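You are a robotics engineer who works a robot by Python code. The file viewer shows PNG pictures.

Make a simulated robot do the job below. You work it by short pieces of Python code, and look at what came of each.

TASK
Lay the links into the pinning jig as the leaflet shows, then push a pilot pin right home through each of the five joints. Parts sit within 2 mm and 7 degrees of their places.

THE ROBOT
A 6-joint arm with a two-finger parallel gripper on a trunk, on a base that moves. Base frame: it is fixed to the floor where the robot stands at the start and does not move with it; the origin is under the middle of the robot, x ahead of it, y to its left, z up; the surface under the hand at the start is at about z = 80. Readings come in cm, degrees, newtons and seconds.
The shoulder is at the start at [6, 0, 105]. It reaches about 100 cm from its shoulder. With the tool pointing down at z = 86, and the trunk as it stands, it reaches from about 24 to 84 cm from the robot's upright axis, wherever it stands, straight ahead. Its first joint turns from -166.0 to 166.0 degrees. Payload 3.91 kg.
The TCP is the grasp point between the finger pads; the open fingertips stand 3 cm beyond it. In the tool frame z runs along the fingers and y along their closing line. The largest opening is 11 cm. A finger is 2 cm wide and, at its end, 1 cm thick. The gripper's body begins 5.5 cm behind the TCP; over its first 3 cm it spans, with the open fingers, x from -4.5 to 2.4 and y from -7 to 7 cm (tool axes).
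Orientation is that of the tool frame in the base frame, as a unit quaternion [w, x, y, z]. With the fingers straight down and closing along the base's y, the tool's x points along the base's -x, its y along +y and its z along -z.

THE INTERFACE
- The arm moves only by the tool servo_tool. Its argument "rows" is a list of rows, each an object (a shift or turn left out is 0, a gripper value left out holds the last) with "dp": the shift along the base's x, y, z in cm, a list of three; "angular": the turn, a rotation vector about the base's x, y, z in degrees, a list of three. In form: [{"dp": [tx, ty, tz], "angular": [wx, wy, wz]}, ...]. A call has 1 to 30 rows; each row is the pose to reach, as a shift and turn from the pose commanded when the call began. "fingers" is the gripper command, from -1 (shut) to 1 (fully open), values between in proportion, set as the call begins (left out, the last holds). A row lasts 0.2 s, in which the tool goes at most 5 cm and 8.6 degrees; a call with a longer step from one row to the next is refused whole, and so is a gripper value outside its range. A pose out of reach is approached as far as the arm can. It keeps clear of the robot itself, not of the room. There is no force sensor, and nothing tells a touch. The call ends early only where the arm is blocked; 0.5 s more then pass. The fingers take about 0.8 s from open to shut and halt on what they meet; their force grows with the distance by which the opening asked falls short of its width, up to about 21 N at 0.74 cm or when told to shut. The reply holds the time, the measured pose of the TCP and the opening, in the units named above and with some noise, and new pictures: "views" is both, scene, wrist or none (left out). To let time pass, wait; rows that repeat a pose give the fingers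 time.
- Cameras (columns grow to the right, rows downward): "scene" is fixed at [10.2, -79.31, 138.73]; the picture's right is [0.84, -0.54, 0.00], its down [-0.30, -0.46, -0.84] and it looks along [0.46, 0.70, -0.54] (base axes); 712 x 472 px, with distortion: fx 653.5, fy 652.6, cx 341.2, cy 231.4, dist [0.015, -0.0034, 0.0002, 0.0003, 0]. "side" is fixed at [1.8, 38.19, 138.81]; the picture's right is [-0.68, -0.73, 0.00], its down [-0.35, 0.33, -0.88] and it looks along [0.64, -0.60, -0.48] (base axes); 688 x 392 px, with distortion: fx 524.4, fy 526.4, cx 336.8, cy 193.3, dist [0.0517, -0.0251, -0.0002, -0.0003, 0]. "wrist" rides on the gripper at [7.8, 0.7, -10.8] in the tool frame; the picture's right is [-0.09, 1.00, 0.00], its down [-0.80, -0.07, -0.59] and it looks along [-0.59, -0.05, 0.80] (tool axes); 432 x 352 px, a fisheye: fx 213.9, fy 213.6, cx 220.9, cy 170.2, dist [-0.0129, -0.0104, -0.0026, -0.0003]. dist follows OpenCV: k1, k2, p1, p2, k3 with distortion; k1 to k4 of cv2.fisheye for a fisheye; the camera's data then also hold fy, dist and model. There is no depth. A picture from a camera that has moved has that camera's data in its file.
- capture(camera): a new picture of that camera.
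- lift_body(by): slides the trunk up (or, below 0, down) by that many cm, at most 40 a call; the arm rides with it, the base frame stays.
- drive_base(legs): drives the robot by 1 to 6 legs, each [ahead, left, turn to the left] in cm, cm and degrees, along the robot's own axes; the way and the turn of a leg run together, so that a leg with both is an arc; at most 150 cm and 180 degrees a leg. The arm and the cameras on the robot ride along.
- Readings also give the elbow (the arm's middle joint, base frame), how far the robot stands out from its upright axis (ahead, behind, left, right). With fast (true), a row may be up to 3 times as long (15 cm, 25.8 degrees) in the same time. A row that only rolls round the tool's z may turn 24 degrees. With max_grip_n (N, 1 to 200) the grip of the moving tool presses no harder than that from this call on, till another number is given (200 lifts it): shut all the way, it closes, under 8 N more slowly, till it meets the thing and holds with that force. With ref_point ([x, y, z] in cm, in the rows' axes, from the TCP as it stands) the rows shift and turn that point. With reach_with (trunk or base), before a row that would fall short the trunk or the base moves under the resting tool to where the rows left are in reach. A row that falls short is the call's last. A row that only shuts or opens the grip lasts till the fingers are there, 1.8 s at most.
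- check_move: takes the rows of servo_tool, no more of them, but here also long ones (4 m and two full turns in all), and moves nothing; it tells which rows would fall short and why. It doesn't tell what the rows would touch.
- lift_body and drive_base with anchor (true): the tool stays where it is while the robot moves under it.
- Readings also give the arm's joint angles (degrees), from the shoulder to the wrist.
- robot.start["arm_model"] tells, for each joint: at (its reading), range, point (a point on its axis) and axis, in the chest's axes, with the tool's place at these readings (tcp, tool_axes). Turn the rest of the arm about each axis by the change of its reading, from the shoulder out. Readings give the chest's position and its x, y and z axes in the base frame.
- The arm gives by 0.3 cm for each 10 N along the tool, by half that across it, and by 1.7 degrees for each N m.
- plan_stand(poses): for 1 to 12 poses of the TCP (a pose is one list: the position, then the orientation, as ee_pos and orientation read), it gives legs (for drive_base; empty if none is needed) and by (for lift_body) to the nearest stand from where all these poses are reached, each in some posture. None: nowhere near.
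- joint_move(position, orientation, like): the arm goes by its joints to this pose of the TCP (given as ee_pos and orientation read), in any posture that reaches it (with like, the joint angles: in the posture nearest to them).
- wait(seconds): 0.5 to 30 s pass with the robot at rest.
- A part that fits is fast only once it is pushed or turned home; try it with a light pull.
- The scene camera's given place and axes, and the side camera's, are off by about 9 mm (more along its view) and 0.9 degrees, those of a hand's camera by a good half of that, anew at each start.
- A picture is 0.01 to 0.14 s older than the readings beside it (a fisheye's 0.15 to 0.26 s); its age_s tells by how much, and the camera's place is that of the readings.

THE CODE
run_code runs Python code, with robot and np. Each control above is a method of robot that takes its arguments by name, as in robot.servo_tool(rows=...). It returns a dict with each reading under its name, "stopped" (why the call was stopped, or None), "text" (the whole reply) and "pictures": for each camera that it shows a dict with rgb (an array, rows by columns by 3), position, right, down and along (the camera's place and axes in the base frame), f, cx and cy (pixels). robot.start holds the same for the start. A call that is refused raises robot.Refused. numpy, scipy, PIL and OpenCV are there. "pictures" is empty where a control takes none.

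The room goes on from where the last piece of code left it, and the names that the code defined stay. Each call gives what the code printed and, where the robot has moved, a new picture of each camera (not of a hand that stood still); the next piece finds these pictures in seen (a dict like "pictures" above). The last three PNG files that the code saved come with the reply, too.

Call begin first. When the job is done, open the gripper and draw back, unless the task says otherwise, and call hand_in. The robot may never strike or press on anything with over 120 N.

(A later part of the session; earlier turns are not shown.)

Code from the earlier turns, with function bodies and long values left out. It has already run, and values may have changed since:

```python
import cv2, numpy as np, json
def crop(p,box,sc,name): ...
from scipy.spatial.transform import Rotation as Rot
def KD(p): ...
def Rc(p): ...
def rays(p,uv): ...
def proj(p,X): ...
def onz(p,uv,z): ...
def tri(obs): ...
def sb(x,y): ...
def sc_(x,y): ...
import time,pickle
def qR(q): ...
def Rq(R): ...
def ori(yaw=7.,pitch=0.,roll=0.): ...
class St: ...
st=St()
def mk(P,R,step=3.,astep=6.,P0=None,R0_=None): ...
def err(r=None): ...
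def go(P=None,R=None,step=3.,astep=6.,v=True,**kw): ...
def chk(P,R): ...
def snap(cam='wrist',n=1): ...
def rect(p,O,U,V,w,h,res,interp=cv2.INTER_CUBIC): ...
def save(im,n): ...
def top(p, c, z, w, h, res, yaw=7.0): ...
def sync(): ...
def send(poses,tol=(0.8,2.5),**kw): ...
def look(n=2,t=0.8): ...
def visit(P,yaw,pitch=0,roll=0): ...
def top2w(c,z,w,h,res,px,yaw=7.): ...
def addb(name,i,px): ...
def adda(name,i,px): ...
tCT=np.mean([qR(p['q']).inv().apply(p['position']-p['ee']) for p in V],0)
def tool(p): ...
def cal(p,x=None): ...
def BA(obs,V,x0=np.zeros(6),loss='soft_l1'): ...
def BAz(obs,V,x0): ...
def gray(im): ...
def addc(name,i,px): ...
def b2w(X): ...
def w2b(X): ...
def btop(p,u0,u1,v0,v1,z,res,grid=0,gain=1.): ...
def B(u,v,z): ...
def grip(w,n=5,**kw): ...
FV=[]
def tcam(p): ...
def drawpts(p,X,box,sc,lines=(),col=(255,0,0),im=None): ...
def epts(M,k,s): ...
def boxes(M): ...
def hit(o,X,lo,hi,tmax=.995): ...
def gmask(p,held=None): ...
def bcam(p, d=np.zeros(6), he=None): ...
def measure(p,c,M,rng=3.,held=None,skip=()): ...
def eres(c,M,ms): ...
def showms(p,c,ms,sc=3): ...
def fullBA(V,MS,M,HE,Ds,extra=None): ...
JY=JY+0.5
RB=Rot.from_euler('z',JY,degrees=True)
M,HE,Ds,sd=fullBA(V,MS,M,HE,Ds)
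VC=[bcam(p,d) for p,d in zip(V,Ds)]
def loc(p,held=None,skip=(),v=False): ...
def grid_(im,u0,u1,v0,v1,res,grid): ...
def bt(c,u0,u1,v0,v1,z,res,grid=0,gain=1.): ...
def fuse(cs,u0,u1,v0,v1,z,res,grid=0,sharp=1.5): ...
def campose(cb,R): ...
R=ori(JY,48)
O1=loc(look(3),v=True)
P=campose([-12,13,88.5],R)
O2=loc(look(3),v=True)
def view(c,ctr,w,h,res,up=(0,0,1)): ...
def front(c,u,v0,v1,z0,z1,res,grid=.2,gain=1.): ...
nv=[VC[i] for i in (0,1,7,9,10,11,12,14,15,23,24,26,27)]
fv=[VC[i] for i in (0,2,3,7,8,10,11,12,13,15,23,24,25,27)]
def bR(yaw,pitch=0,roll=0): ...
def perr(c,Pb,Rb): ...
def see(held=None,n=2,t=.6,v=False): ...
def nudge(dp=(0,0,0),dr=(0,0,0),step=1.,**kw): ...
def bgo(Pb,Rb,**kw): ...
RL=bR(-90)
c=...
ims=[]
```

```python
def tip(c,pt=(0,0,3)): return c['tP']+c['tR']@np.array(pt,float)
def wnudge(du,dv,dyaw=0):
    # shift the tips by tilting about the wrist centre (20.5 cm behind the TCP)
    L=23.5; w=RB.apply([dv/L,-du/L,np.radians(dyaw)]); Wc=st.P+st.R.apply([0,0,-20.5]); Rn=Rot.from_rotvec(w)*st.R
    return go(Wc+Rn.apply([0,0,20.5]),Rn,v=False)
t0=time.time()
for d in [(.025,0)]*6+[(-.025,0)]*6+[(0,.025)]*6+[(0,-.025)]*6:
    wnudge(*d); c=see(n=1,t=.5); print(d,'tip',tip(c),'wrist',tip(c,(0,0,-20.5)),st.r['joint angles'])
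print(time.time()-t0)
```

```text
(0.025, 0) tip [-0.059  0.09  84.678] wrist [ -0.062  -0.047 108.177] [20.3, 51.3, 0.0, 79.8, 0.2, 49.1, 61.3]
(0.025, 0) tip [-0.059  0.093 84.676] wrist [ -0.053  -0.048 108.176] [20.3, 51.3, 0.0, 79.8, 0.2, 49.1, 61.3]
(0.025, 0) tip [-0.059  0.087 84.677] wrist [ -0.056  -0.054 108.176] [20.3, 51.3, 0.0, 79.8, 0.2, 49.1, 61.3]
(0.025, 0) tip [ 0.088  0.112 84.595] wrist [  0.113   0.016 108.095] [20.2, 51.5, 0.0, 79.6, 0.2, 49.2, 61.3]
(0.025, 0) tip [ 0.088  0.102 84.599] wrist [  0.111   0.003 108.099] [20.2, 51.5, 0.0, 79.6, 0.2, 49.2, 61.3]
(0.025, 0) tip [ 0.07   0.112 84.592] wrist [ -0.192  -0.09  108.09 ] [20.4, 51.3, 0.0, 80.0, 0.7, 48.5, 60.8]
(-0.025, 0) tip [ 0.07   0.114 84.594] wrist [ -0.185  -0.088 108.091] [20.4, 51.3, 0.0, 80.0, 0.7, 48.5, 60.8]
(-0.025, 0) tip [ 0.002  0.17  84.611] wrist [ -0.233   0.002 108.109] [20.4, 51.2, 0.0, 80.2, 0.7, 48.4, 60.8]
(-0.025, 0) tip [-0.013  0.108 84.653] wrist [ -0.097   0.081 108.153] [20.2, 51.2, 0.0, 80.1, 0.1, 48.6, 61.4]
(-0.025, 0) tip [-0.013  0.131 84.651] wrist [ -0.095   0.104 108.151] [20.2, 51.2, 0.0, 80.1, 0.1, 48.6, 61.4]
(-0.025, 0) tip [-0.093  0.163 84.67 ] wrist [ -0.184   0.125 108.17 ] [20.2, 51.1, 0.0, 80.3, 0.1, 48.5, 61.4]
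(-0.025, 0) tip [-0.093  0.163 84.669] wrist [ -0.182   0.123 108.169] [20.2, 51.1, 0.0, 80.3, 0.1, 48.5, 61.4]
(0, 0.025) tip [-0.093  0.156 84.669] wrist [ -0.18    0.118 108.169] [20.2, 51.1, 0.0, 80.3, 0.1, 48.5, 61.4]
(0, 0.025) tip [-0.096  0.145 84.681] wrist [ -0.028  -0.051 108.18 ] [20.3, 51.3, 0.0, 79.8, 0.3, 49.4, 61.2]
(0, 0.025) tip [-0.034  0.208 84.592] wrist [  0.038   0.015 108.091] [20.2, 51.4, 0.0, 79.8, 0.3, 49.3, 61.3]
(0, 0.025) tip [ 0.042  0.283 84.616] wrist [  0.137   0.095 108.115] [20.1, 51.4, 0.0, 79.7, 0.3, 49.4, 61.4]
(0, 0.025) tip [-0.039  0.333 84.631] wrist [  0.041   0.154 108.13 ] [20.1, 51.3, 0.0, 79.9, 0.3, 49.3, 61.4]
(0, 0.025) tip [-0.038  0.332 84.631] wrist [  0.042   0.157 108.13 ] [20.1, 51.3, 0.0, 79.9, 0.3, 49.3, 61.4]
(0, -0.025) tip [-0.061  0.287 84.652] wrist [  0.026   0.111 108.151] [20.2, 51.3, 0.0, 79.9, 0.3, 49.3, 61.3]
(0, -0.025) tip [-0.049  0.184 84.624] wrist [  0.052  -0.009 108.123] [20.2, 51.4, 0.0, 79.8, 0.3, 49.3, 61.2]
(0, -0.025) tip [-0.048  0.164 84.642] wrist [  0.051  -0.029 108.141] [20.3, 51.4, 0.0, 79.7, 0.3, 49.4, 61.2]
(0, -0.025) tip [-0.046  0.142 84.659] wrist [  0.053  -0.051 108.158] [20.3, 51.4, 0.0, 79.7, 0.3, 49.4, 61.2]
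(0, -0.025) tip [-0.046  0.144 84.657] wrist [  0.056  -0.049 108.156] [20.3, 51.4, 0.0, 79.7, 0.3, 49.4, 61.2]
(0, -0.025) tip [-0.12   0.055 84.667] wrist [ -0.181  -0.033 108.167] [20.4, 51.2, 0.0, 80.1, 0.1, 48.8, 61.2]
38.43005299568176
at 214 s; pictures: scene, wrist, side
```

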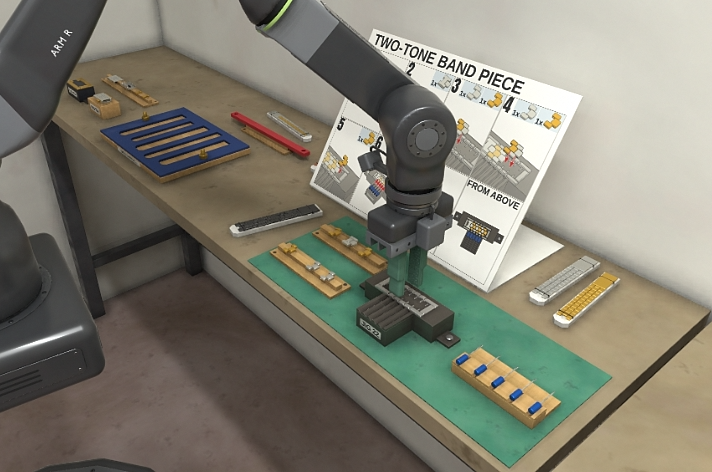

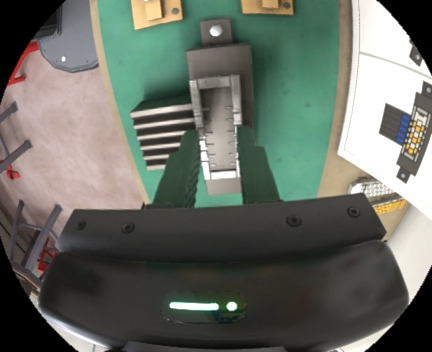

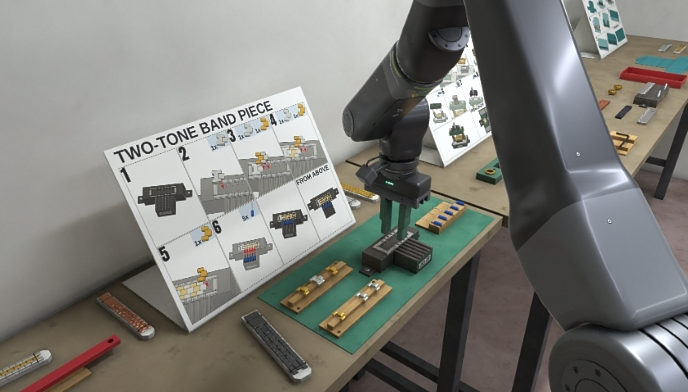

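```python
def servo(target,Rb,pt=(0,0,3),tol=(.03,.03,.04),rtol=.5,held=None,nmax=15,gain=.7,v=True,zmin=None):
    target=np.array(target,float); tol=np.array(tol)
    for k in range(nmax):
        c=see(held,n=1,t=.5); e=target-tip(c,pt); er=perr(c,target,Rb)[1]
        if (np.abs(e)<=tol).all() and np.abs(er).max()<rtol: break
        if k==nmax-1: print('not converged'); break
        g=1. if np.abs(e).max()>.15 else gain
        dr=er if np.abs(er).max()>=rtol*.8 else np.zeros(3)
        nudge(e*g-np.cross(np.radians(dr),c['tR']@np.array(pt,float)),dr)
    if v: print('servo',k,'pt',tip(c,pt),'e',e,'rot',er,'mad %.2f'%c['mad'],'w',st.r['width'])
    return c
grip(2.2); bgo([0,2.7,87.2],RL)
c=servo([0,2.7,83.9],RL,tol=(.06,.1,.1))
for k in range(7):
    nudge((0,0,-.1)); c=see(n=1,t=.5); print('cmd z',round(st.P[2]-3,3),'tip',tip(c),'ee',st.r['ee_pos'][2]-3)
nudge((0,0,2))
```

```text
servo 1 pt [-0.043  2.694 83.878] e [0.043 0.006 0.022] rot [-0.289 -0.069 -0.046] mad 0.08 w 2.16
cmd z 83.669 tip [ 0.027  2.752 83.816] ee 83.87
cmd z 83.569 tip [ 0.027  2.746 83.731] ee 83.65
cmd z 83.469 tip [ 0.019  2.739 83.65 ] ee 83.61
cmd z 83.369 tip [-0.042  2.645 83.488] ee 83.55
cmd z 83.269 tip [-0.038  2.643 83.487] ee 83.54
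cmd z 83.169 tip [-0.03   2.643 83.484] ee 83.54
cmd z 83.069 tip [-0.009  2.644 83.485] ee 83.54
at 226 s; pictures: scene, wrist, side
```

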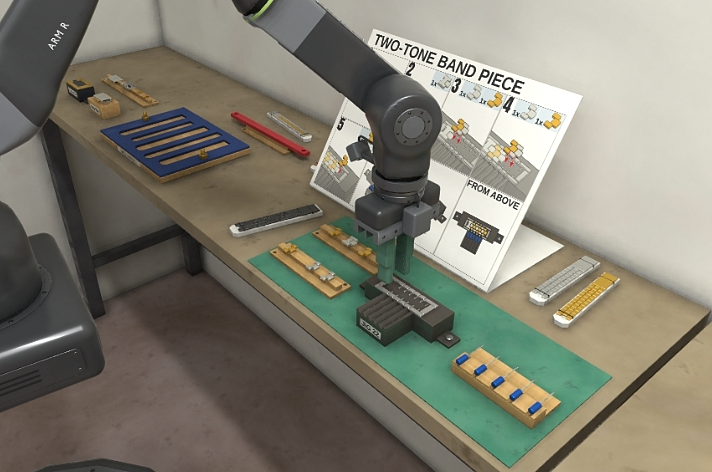

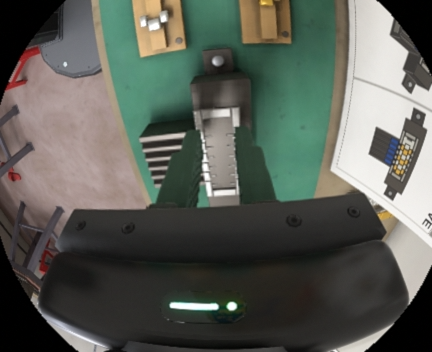

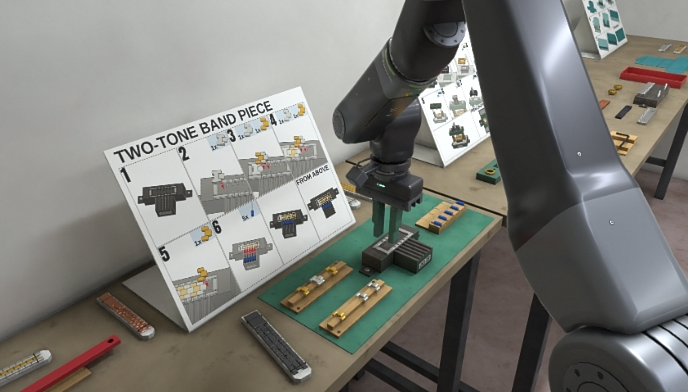

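```python
def touch(n=6,dz=.1):
    for k in range(n):
        nudge((0,0,-dz)); c=see(n=1,t=.5); print('cmd z',round(st.P[2]-3,3),'tip',tip(c),'mad %.2f'%c['mad'])
grip(.4); bgo([0.4,5.7,87],RL); servo([0.4,5.7,83.5],RL,tol=(.1,.1,.1)); touch(6); nudge((0,0,3))
bgo([-4,18.1,88],RL); bgo([-4,18.1,85.6],RL); servo([-4,18.1,82.1],RL,tol=(.1,.1,.1)); touch(6); nudge((0,0,3))
```

```text
servo 1 pt [ 0.334  5.656 83.439] e [0.066 0.044 0.061] rot [-0.331 -0.161 -0.045] mad 0.08 w 0.33
cmd z 83.183 tip [ 0.335  5.657 83.446] mad 0.09
cmd z 83.083 tip [ 0.47   5.671 83.268] mad 0.08
cmd z 82.983 tip [ 0.467  5.674 83.196] mad 0.11
cmd z 82.883 tip [ 0.447  5.666 83.192] mad 0.09
cmd z 82.783 tip [ 0.453  5.663 83.188] mad 0.09
cmd z 82.683 tip [ 0.452  5.662 83.186] mad 0.09
servo 3 pt [-4.065 18.038 82.064] e [0.065 0.062 0.036] rot [-0.277 -0.135 -0.08 ] mad 0.18 w 0.36
cmd z 81.768 tip [-4.058 18.098 81.966] mad 0.15
cmd z 81.668 tip [-4.108 18.101 81.84 ] mad 0.17
cmd z 81.568 tip [-4.088 18.035 81.706] mad 0.16
cmd z 81.468 tip [-4.087 18.089 81.655] mad 0.19
cmd z 81.368 tip [-4.148 18.044 81.59 ] mad 0.15
cmd z 81.268 tip [-4.135 18.048 81.572] mad 0.14
at 249 s; pictures: scene, wrist, side
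```

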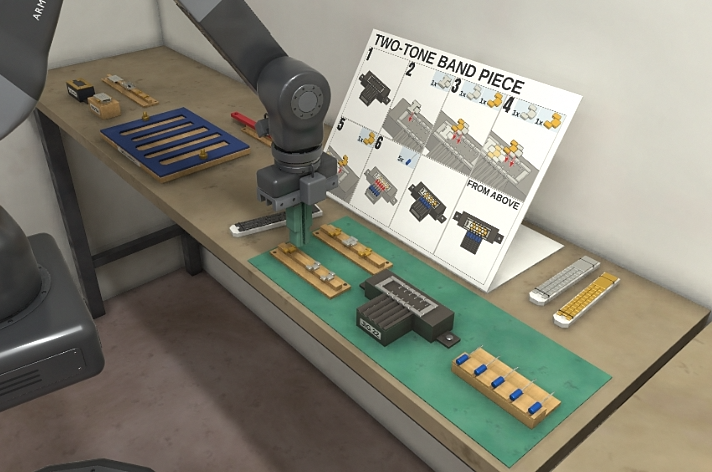

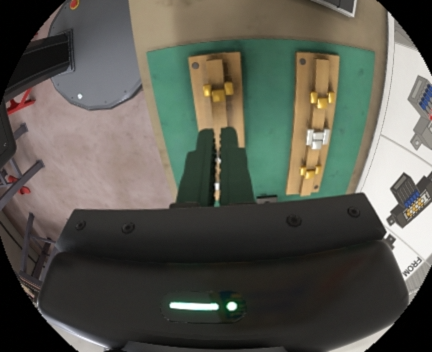

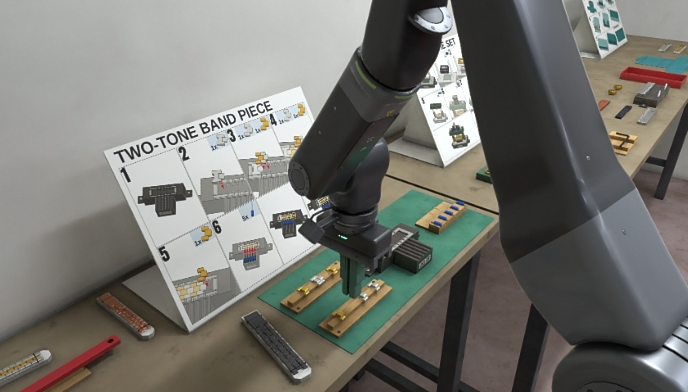

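```python
ZR=81.58; TH=.44; ZF=83.19
LK=dict(E=(4.49,16.42,0.),G1=(4.33,13.05,0.),S2=(-4.01,11.93,0.),S1=(-3.98,15.30,0.),G2=(4.48,20.37,-2.),G3=(-3.90,21.25,0.))
def linkrects(kind):
    # (u0,u1,v0,v1) about the link's reference point
    if kind=='E': return [(.54,1.1,-.46,1.09),(-1.1,-.54,-.46,1.09),(-.48,.48,-.96,-.04),(-.48,.48,.07,.76)]
    return [(.54,1.1,-.47,.47),(-1.1,-.54,-.47,.47),(-.48,.48,-.96,-.04)]
def linklines(kind,t,R,z=TH):
    L=[]
    for u0,u1,v0,v1 in linkrects(kind):
        P=[np.array(t)+R@np.array(q) for q in([u0,v0,z],[u1,v0,z],[u1,v1,z],[u0,v1,z])]
        L+=[(P[i],P[(i+1)%4]) for i in range(4)]
    return L
def Rz(a): return Rot.from_euler('z',a,degrees=True).as_matrix()
def over(c,u0,u1,v0,v1,z,res,lines=(),grid=.5,gain=1.,col=(0,0,255)):
    im=bt(c,u0,u1,v0,v1,z,res,grid,gain); o=c['position']
    for a,b in lines:
        q=np.array([a,b],float); q=o+(q-o)*((z-o[2])/(q[:,2]-o[2]))[:,None]
        q=np.c_[(v1-q[:,1])/res-.5,(u1-q[:,0])/res-.5]; cv2.polylines(im,[np.round(q*16).astype(np.int32)],False,col,1,cv2.LINE_AA,4)
    return im
def fingerlines(c):
    w=c['w']/2;L=[]
    for s_ in(-1,1):
        P=[tip(c,q) for q in([1,s_*(w+1),3],[1,s_*w,3],[-1,s_*w,3])]; L+=[(P[0],P[1]),(P[1],P[2])]
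    return L
def approach(name,xo,zt=.17):
    u,v,a=LK[name]; R=bR(-90+a); t=np.array([u,v,0])+Rz(a)@[0,-xo,0]
    bgo([t[0],t[1],88.5],R); grip(3.0); bgo([t[0],t[1],85.7],R)
    c=servo([t[0],t[1],82.6],R,tol=(.1,.1,.15))
    nudge((0,0,ZR+zt-tip(c)[2]+.05),step=.5)
    c=servo([t[0],t[1],ZR+zt],R,tol=(.05,.04,.025))
    return c
def showlink(c,name,t=None,R=None,fn='a.png',res=.005):
    u,v,a=LK[name]; t=np.array([u,v,ZR]) if t is None else t; R=Rz(a) if R is None else R
    box=(t[0]-1.8,t[0]+1.8,t[1]-1.8,t[1]+1.8)
    im=np.hstack([bt(c,*box,t[2]+TH,res),over(c,*box,t[2]+TH,res,linklines(name[0],t,R)+fingerlines(c))])
    if fn: save(im,fn)
    return im
c=approach('E',-.11); c=see(n=3); showlink(c,'E'); print(tip(c))
```

```text
servo 0 pt [ 4.505 16.489 82.688] e [-0.015  0.041 -0.088] rot [-0.279 -0.192 -0.015] mad 0.12 w 3.04
servo 8 pt [ 4.514 16.525 81.768] e [-0.024  0.005 -0.018] rot [-0.323 -0.225 -0.04 ] mad 0.15 w 3.04
[ 4.514 16.53  81.768]
at 262 s; pictures: scene, wrist, side, a.png
```

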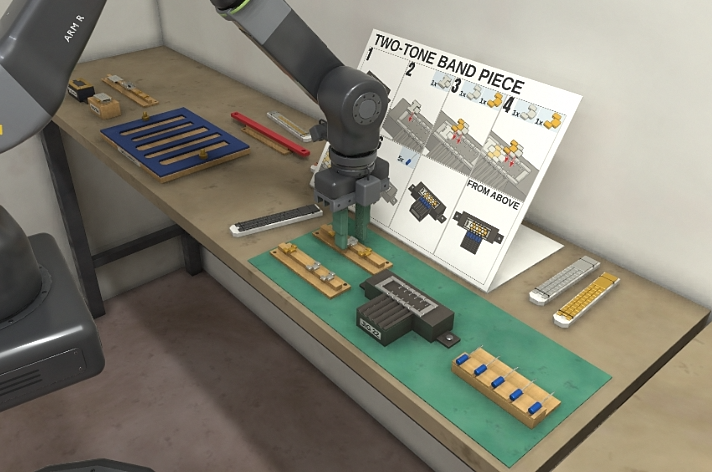

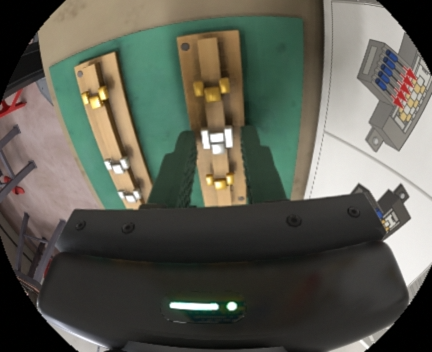

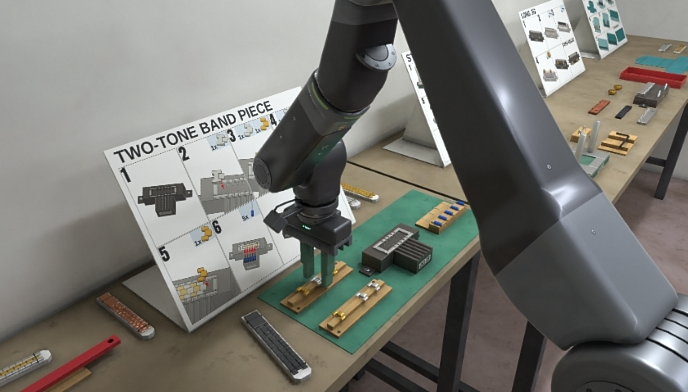

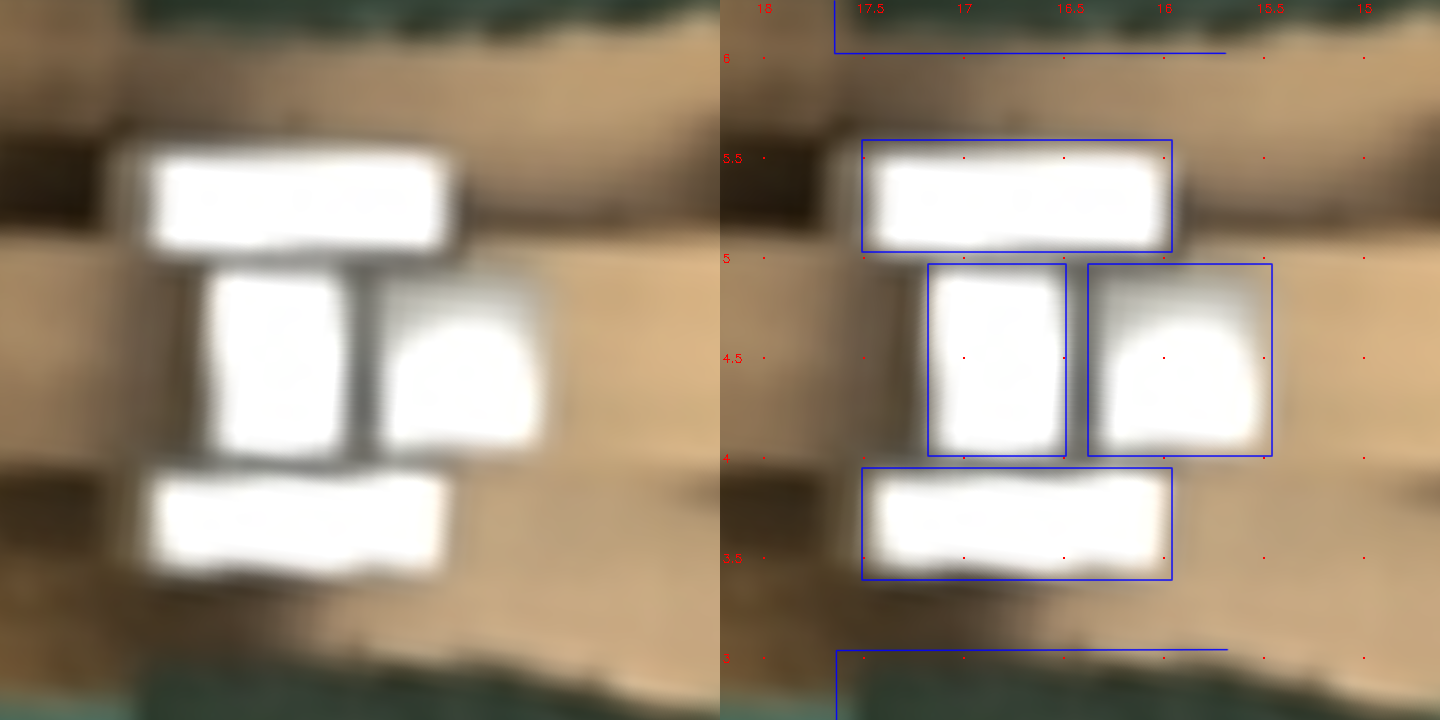

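```python
def intool(c,t,R): return c['tR'].T@(np.array(t)-c['tP']), c['tR'].T@R
def inbench(c,h): return c['tP']+c['tR']@h[0], c['tR']@h[1]
HELD=((-1.3,1.3),(-1.2,1.2),(2.6,3.25))
def pick(name,N=8):
    u,v,a=LK[name]; c0=st.c
    grip(0,n=9,max_grip_n=N); c=see(HELD,n=3); print('closed',st.r['width'],tip(c),tip(c)-tip(c0))
    h=intool(c,[u,v,ZR],Rz(a)); h[0][1]=0; h=(h[0],np.array([[0,1.,0],[1,0,0],[0,0,-1]])); print('in tool',h[0])
    i1=showlink(c,name,*inbench(c,h),fn=None,res=.006)
    nudge((0,0,1.5),step=.3); nudge((0,0,2.5),step=1); c=see(HELD,n=3); print('lifted',st.r['width'],tip(c))
    i2=showlink(c,name,*inbench(c,h),fn=None,res=.006); save(np.vstack([i1,i2]),'a.png')
    return h
h=pick('E'); print(st.c['tR'])
```

```text
closed 2.15 [ 4.532 16.505 81.779] [ 0.018 -0.025  0.012]
in tool [-0.086  0.     3.199]
lifted 2.15 [ 4.452 16.461 85.765]
[[-0.     1.    -0.001]
 [ 1.     0.     0.001]
 [ 0.001 -0.001 -1.   ]]
at 269 s; pictures: scene, wrist, side, a.png
```

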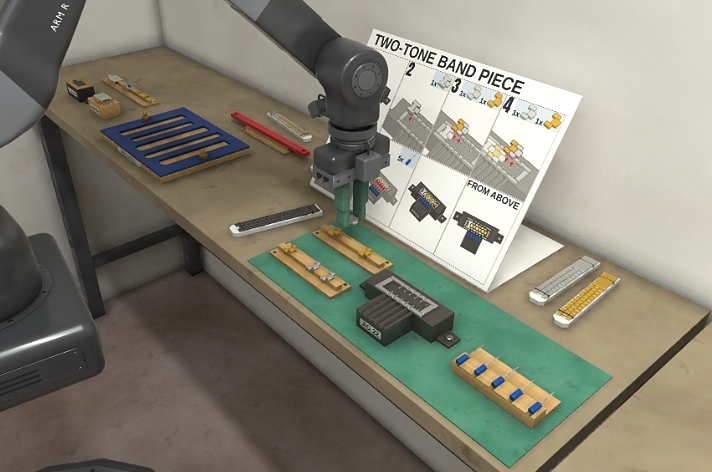

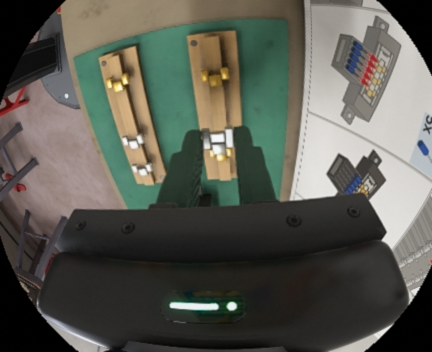

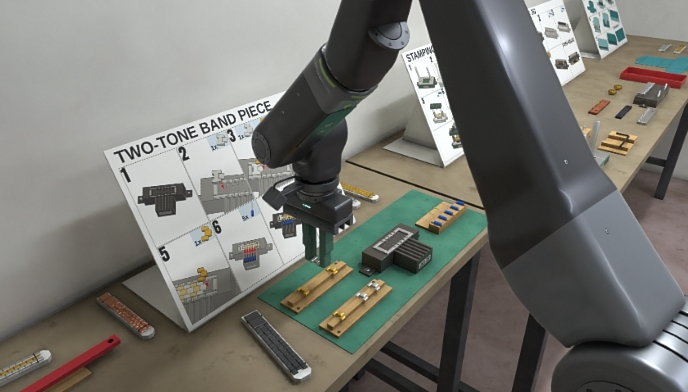

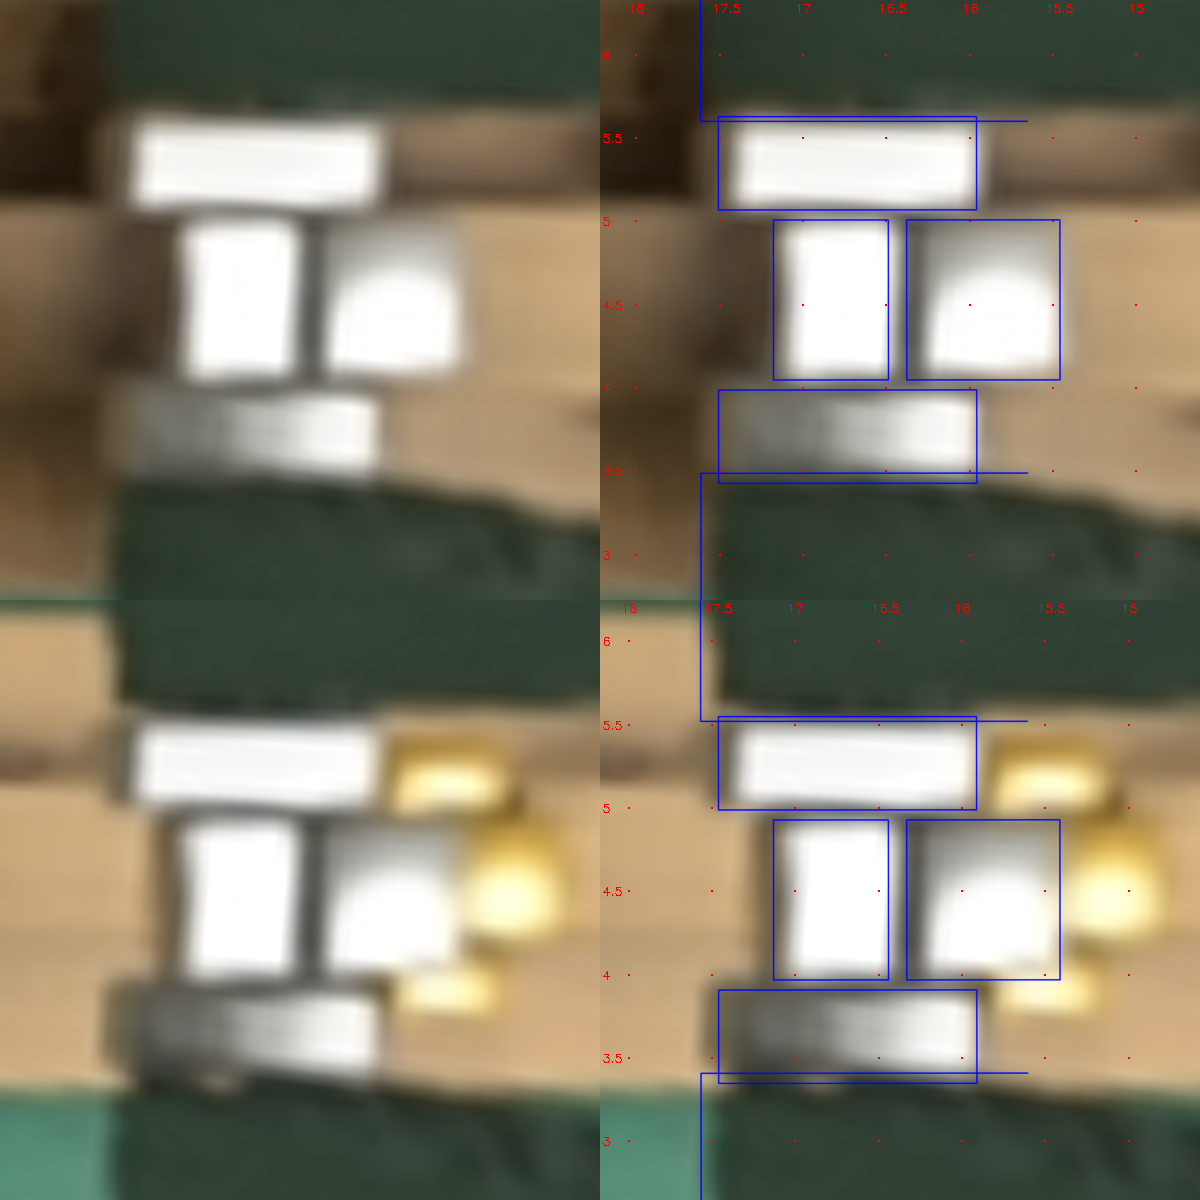

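```python
h[0][0]=-.12
def jiglines():
    L=[]
    for s_ in(-1,1):
        L.append(([s_*1.14,-3.6,83.49],[s_*1.14,3.6,83.49]))
        for k in range(6): L.append(([s_*.55,1.93-k,83.22],[s_*1.1,1.93-k,83.22]))
        L.append(([-1.14,s_*3.6,83.49],[1.14,s_*3.6,83.49]))
    return L
def showjig(c,vc,links=(),fn='a.png',z=ZF+TH,half=2.2,res=.006,gain=1.):
    box=(-2,2,vc-half,vc+half); L=[]
    for kind,t,R in links: L+=linklines(kind,t,R)
    im=np.hstack([bt(c,*box,z,res,gain=gain),over(c,*box,z,res,L,gain=gain)])
    if fn: save(im,fn)
    return im
def hover(name,h,vt,z=83.66):
    bgo([*w2b(st.P)[:2],89],RL); bgo([0,vt-h[0][0],89],RL,step=2); bgo([0,vt-h[0][0],87.4],RL,step=1)
    servo([0,vt,84.1],RL,pt=h[0],held=HELD,tol=(.08,.08,.1))
    c=servo([0,vt,z],RL,pt=h[0],held=HELD,tol=(.025,.025,.07),nmax=25)
    c=see(HELD,n=3); showjig(c,vt,[(name[0],*inbench(c,h))],z=tip(c,h[0])[2]+TH); print(tip(c,h[0]))
hover('E',h,2.44)
```

```text
servo 1 pt [ 0.029  2.446 84.103] e [-0.029 -0.006 -0.003] rot [-0.062 -0.002 -0.019] mad 0.08 w 2.15
not converged
servo 24 pt [-0.023  2.513 83.678] e [ 0.023 -0.073 -0.018] rot [-0.039 -0.075 -0.042] mad 0.09 w 2.15
[-0.025  2.512 83.678]
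at 297 s; pictures: scene, wrist, side, a.png
```

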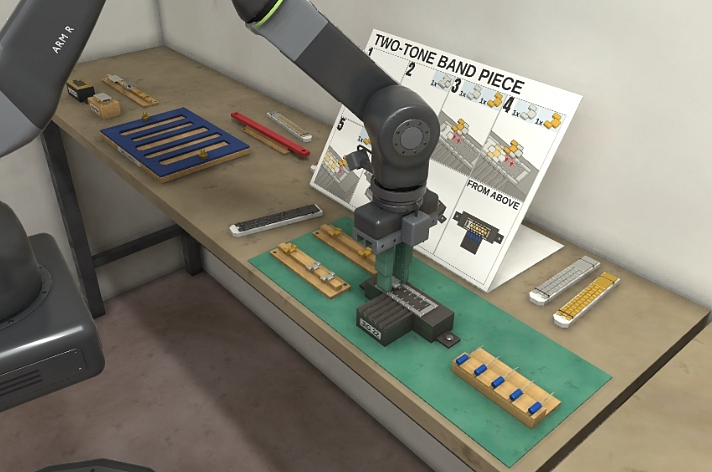

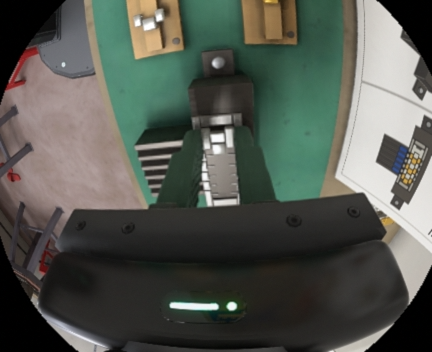

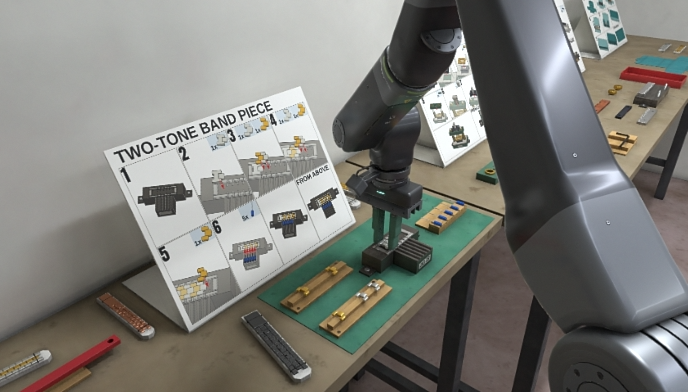

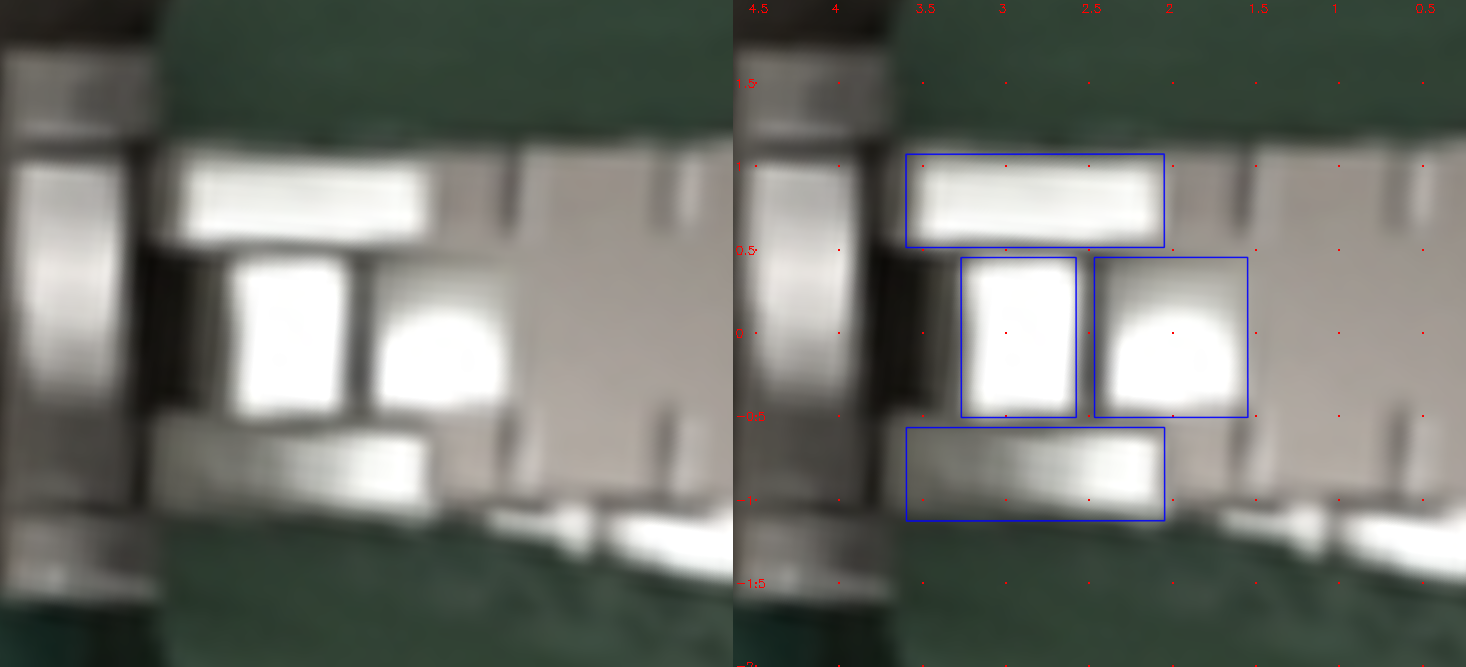

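```python
P0=st.P.copy()+RB.apply([.02,-.06,.25])
def path(P,up,n,R=None,hold=0):
    R=st.R if R is None else R
    return [(P+np.array([0,0,up*(1-k/n)]),R) for k in range(1,n+1)]+[(P,R)]*hold
for up,n in ((.5,2),(.3,6),(1.,3)):
    out=[]
    for k in range(6):
        go(P0+[0,0,up],v=False); send(path(P0,up,n)); c=see(HELD,n=1,t=.5); out.append(tip(c,h[0]))
    out=np.array(out); print(up,n,'mean',out.mean(0),'sd',out.std(0)); print(out)
```

```text
0.5 2 mean [-0.074  2.405 83.894] sd [0.029 0.035 0.052]
[[-0.054  2.449 83.899]
 [-0.047  2.419 83.787]
 [-0.081  2.431 83.914]
 [-0.095  2.406 83.956]
 [-0.125  2.341 83.894]
 [-0.044  2.388 83.912]]
0.3 6 mean [-0.04   2.346 83.9  ] sd [0.013 0.069 0.037]
[[-0.055  2.349 83.853]
 [-0.047  2.313 83.895]
 [-0.037  2.412 83.916]
 [-0.046  2.423 83.91 ]
 [-0.013  2.215 83.964]
 [-0.043  2.362 83.863]]
1.0 3 mean [-0.05   2.383 83.916] sd [0.049 0.067 0.03 ]
[[-0.051  2.386 83.884]
 [ 0.039  2.289 83.889]
 [-0.094  2.396 83.945]
 [-0.015  2.308 83.951]
 [-0.087  2.481 83.885]
 [-0.093  2.437 83.943]]
at 335 s; pictures: scene, wrist, side
```

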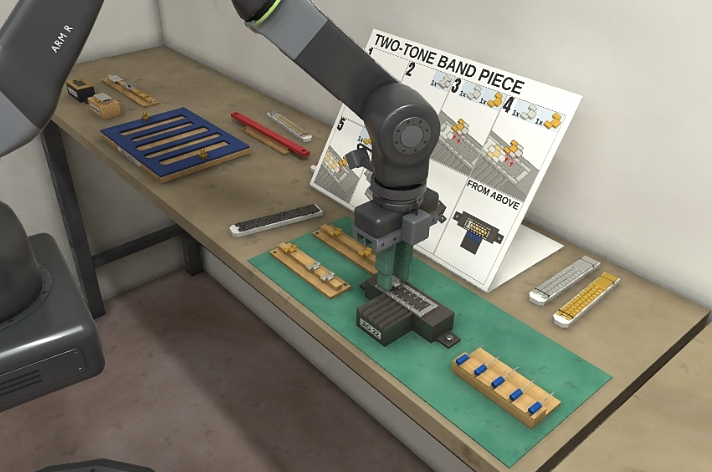

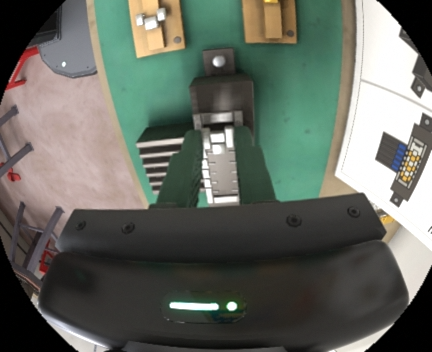

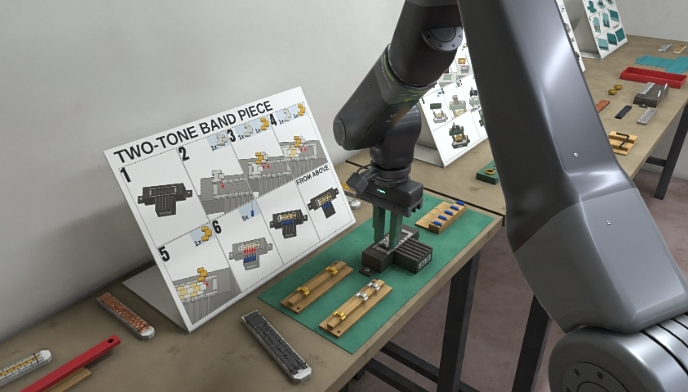

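```python
def trunk(by):
    r=robot.lift_body(by=float(by)); st.r=r; st.P=st.P+[0,0,by]
    if r['stopped']: print(r['text'])
    return r
print(tip(see(HELD,n=1),h[0]))
for by in (.5,-.3,-.2,.3,-.1,-.1,-.05,-.05,.4,-.4):
    r=trunk(by); c=see(HELD,n=1,t=.5); print(by,tip(c,h[0]),r['chest position'],r['joint angles'],r['clock'])
nudge((0,0,.1)); c=see(HELD,n=1,t=.5); print(tip(c,h[0]),err())
```

```text
[-0.091  2.436 83.954]
0.5 [-0.102  2.426 84.415] [0.29, -0.05, 105.37] [18.0, 50.6, 0.0, 82.9, 0.0, 46.5, 63.7] 336.0
-0.3 [-0.082  2.413 84.189] [0.28, -0.05, 105.36] [18.0, 50.8, 0.0, 82.9, 0.0, 46.3, 63.7] 337.0
-0.2 [-0.083  2.403 83.932] [0.14, -0.1, 105.12] [18.0, 50.7, 0.0, 82.9, 0.0, 46.4, 63.7] 338.1
0.3 [-0.088  2.397 84.25 ] [0.13, -0.09, 105.13] [18.0, 50.4, 0.0, 82.9, 0.0, 46.7, 63.7] 339.2
-0.1 [-0.084  2.392 84.164] [0.14, -0.1, 105.12] [18.0, 50.5, 0.0, 82.9, 0.0, 46.6, 63.7] 340.2
-0.1 [-0.079  2.377 84.071] [0.14, -0.1, 105.13] [18.0, 50.6, 0.0, 82.9, 0.0, 46.5, 63.7] 341.2
-0.05 [-0.077  2.371 83.987] [0.14, -0.1, 105.12] [18.0, 50.7, 0.0, 82.9, 0.0, 46.4, 63.7] 342.3
-0.05 [-0.074  2.373 83.989] [0.14, -0.1, 105.13] [18.0, 50.7, 0.0, 82.9, 0.0, 46.4, 63.7] 343.3
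0.4 [-0.087  2.361 84.298] [0.13, -0.09, 105.13] [18.0, 50.4, 0.0, 82.8, 0.0, 46.8, 63.7] 344.4
-0.4 [-0.047  2.453 83.923] [0.15, -0.1, 105.13] [17.9, 50.8, 0.0, 82.9, 0.0, 46.3, 63.8] 345.6
[-0.119  2.367 84.033] (array([-0.111, -0.001,  0.236]), array([-0.087,  0.075, -0.025]))
at 347 s; pictures: scene, wrist, side
```

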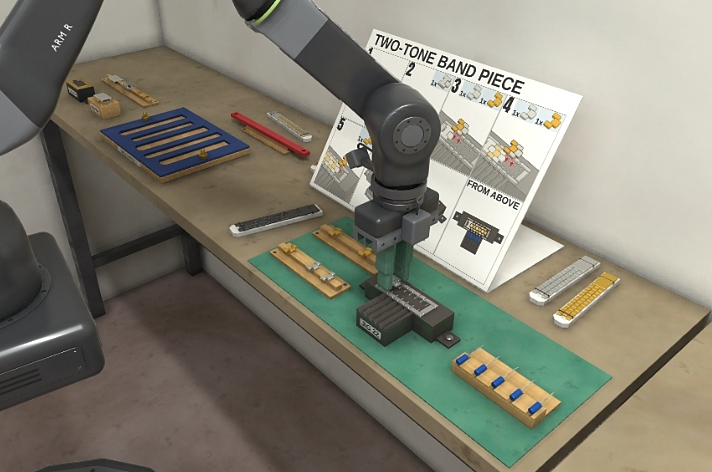

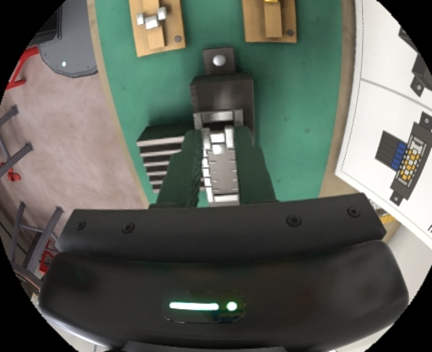

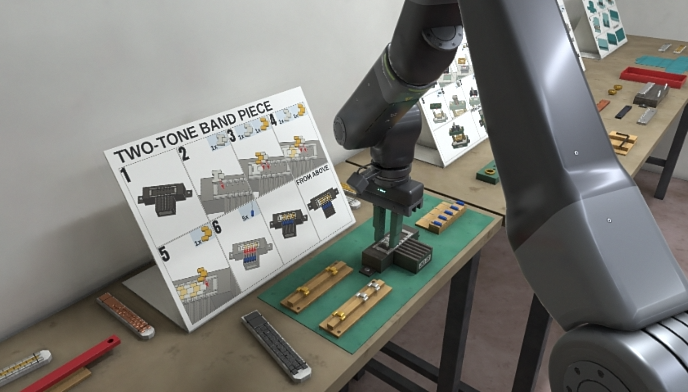

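```python
for rep in range(3):
    nudge((0.02,0.01,.5 if rep else .3)); c=see(HELD,n=1,t=.5); print('start',tip(c,h[0]))
    for by in [(-.1,)*5,(-.25,)*2,(-.5,)][rep]:
        r=trunk(by); c=see(HELD,n=1,t=.5); print(by,tip(c,h[0]),r['chest position'],r['joint angles'])
```

```text
start [-0.113  2.364 84.346]
-0.1 [-0.179  2.417 84.258] [0.14, -0.1, 105.13] [18.0, 50.3, 0.0, 83.1, 0.0, 46.6, 63.7]
-0.1 [-0.194  2.406 84.172] [0.12, -0.09, 104.76] [18.0, 50.0, 0.0, 83.0, 0.0, 47.0, 63.7]
-0.1 [-0.181  2.4   84.085] [0.12, -0.1, 104.77] [18.0, 50.1, 0.0, 83.0, 0.0, 46.9, 63.7]
-0.1 [-0.19   2.389 84.   ] [0.12, -0.1, 104.77] [18.0, 50.2, 0.0, 83.0, 0.0, 46.8, 63.7]
-0.1 [-0.148  2.408 83.867] [0.21, -0.03, 104.46] [18.0, 50.1, 0.0, 82.9, 0.0, 47.1, 63.7]
start [-0.029  2.537 84.366]
-0.25 [-0.032  2.53  84.076] [0.23, -0.04, 104.46] [17.8, 49.9, 0.0, 82.9, 0.0, 47.3, 63.9]
-0.25 [-0.036  2.52  83.896] [0.2, -0.02, 104.21] [17.8, 49.7, 0.0, 82.8, 0.0, 47.4, 63.9]
start [-0.042  2.51  84.409]
-0.5 [-0.042  2.509 83.894] [0.12, -0.03, 103.66] [17.9, 49.2, 0.0, 82.7, 0.0, 48.1, 63.8]
at 360 s; pictures: scene, wrist, side
```

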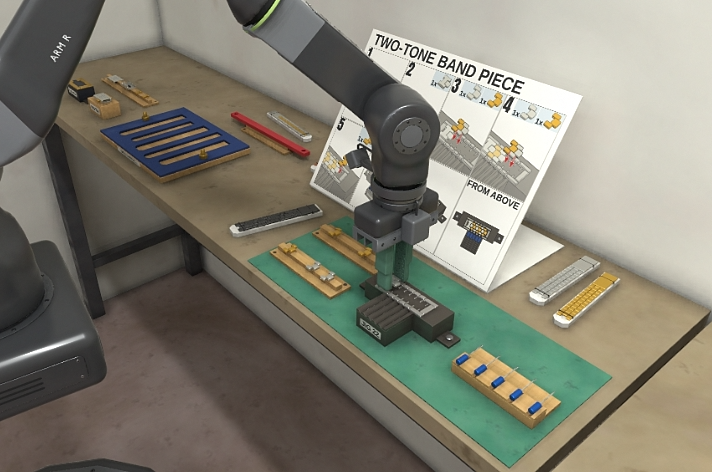

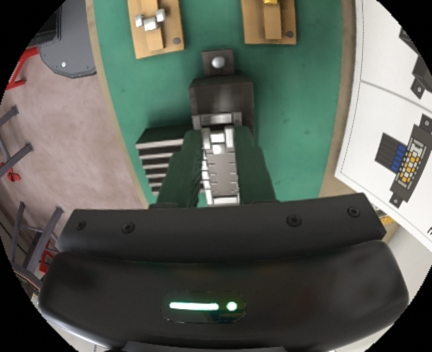

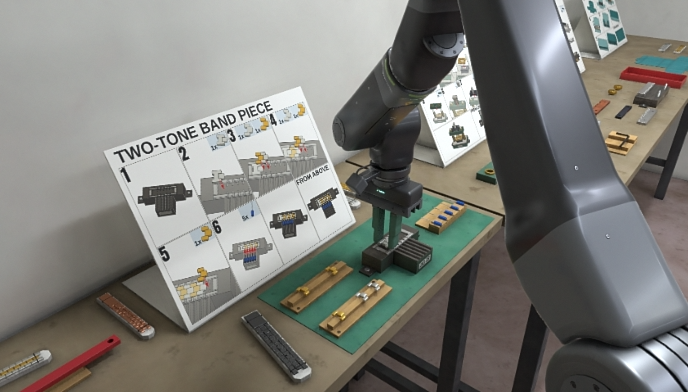

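```python
def settle(target,pt,held=None,tol=(.025,.025,.08),nmax=40,v=True,Rb=None):
    target=np.array(target,float); tol=np.array(tol); bs=[]; log=[]
    for k in range(nmax):
        c=see(held,n=1,t=.5); x=tip(c,pt); e=target-x; log.append(e)
        if (np.abs(e)<=tol).all(): break
        if k==nmax-1: print('NOT CONVERGED'); break
        bs.append(x-w2b(st.P)); Pn=b2w(target-np.mean(bs[-6:],0))
        if np.linalg.norm(Pn-st.P)<.1: send([(Pn+[0,0,.2],st.R),(Pn,st.R)])
        else: go(Pn,step=.5,v=False)
    if v: print('settle',k,'pt',x,'e',e,'sd',np.std(log,0),'mad %.2f'%c['mad'],'w',st.r['width'],'rot',perr(c,target,Rb or RL)[1])
    return c
x0=tip(st.c,h[0]); send([(st.P,st.R)]*3); print('zero move',tip(see(HELD,n=1),h[0])-x0)
c=settle([0,2.44,83.8],h[0],HELD)
def lower(h,zt=83.53):
    c=st.c; trunk(zt-tip(c)[2]); c=see(HELD,n=3); print('link',tip(c,h[0]),'tips',tip(c),'w',st.r['width']); return c
c=lower(h); showjig(c,2.44,[('E',*inbench(c,h))],z=tip(c,h[0])[2]+TH);
```

```text
zero move [ 0.002  0.    -0.005]
NOT CONVERGED
settle 39 pt [-0.054  2.404 83.802] e [ 0.054  0.036 -0.002] sd [0.062 0.061 0.079] mad 0.09 w 2.15 rot [-0.062 -0.037 -0.005]
link [-0.06   2.396 83.342] tips [-0.06   2.515 83.542] w 2.15
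at 410 s; pictures: scene, wrist, side, a.png
```

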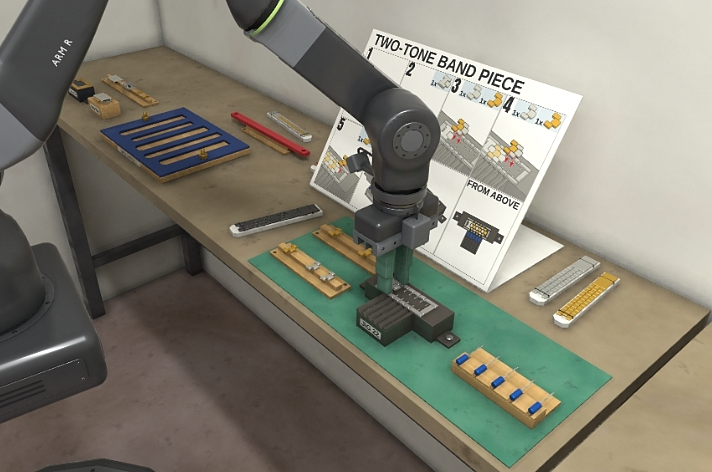

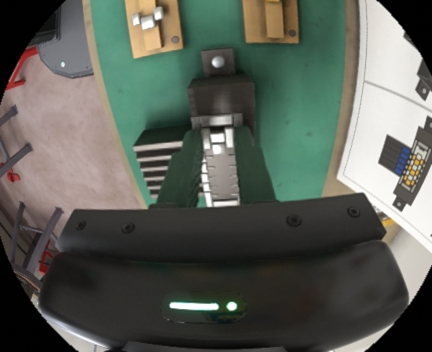

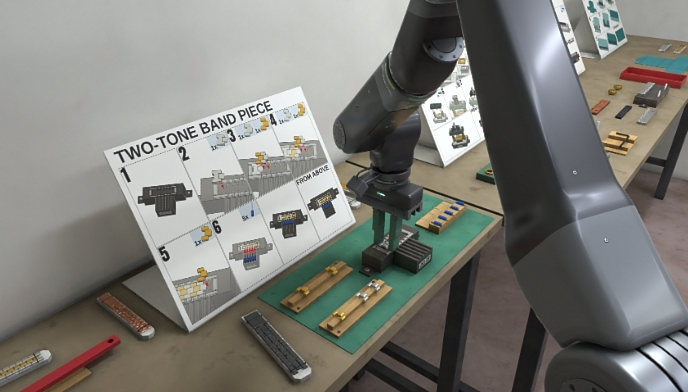

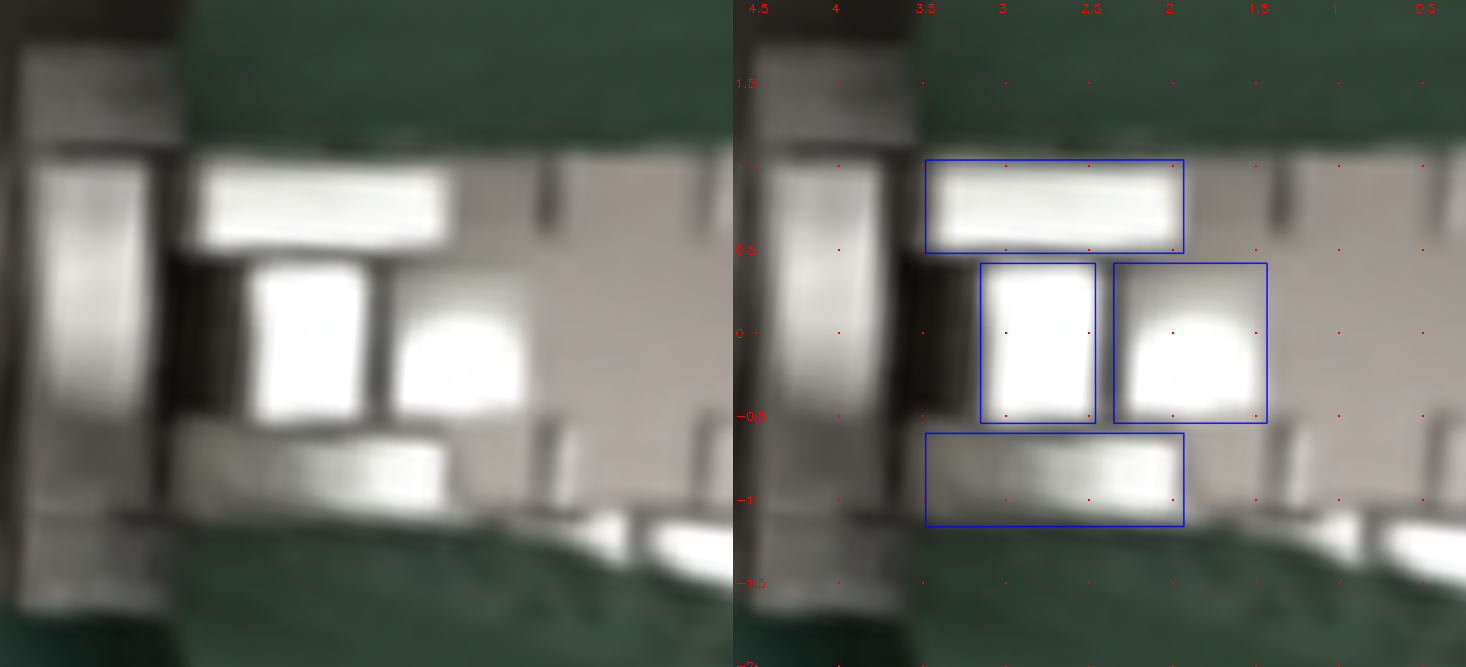

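```python
def place(name,h,vt,ut=0.,tol=(.035,.025,.15),zh=83.88):
    for a in range(4):
        c=settle([ut,vt,zh],h[0],HELD,tol=tol,nmax=50)
        if (np.abs(tip(c,h[0])-[ut,vt,zh])>np.array(tol)).any(): continue
        c=lower(h); e=tip(c,h[0])-[ut,vt,0]
        if abs(e[0])<tol[0]+.02 and abs(e[1])<tol[1]+.015: break
        trunk(.6)
    showjig(c,vt,[(name[0],*inbench(c,h))],z=tip(c,h[0])[2]+TH); return c
trunk(.6); c=place('E',h,2.44)
```

```text
settle 9 pt [-0.01   2.46  83.915] e [ 0.01  -0.02  -0.035] sd [0.032 0.053 0.048] mad 0.11 w 2.15 rot [-0.014 -0.069 -0.033]
link [-0.013  2.448 83.389] tips [-0.013  2.568 83.588] w 2.15
at 424 s; pictures: scene, wrist, side, a.png
```

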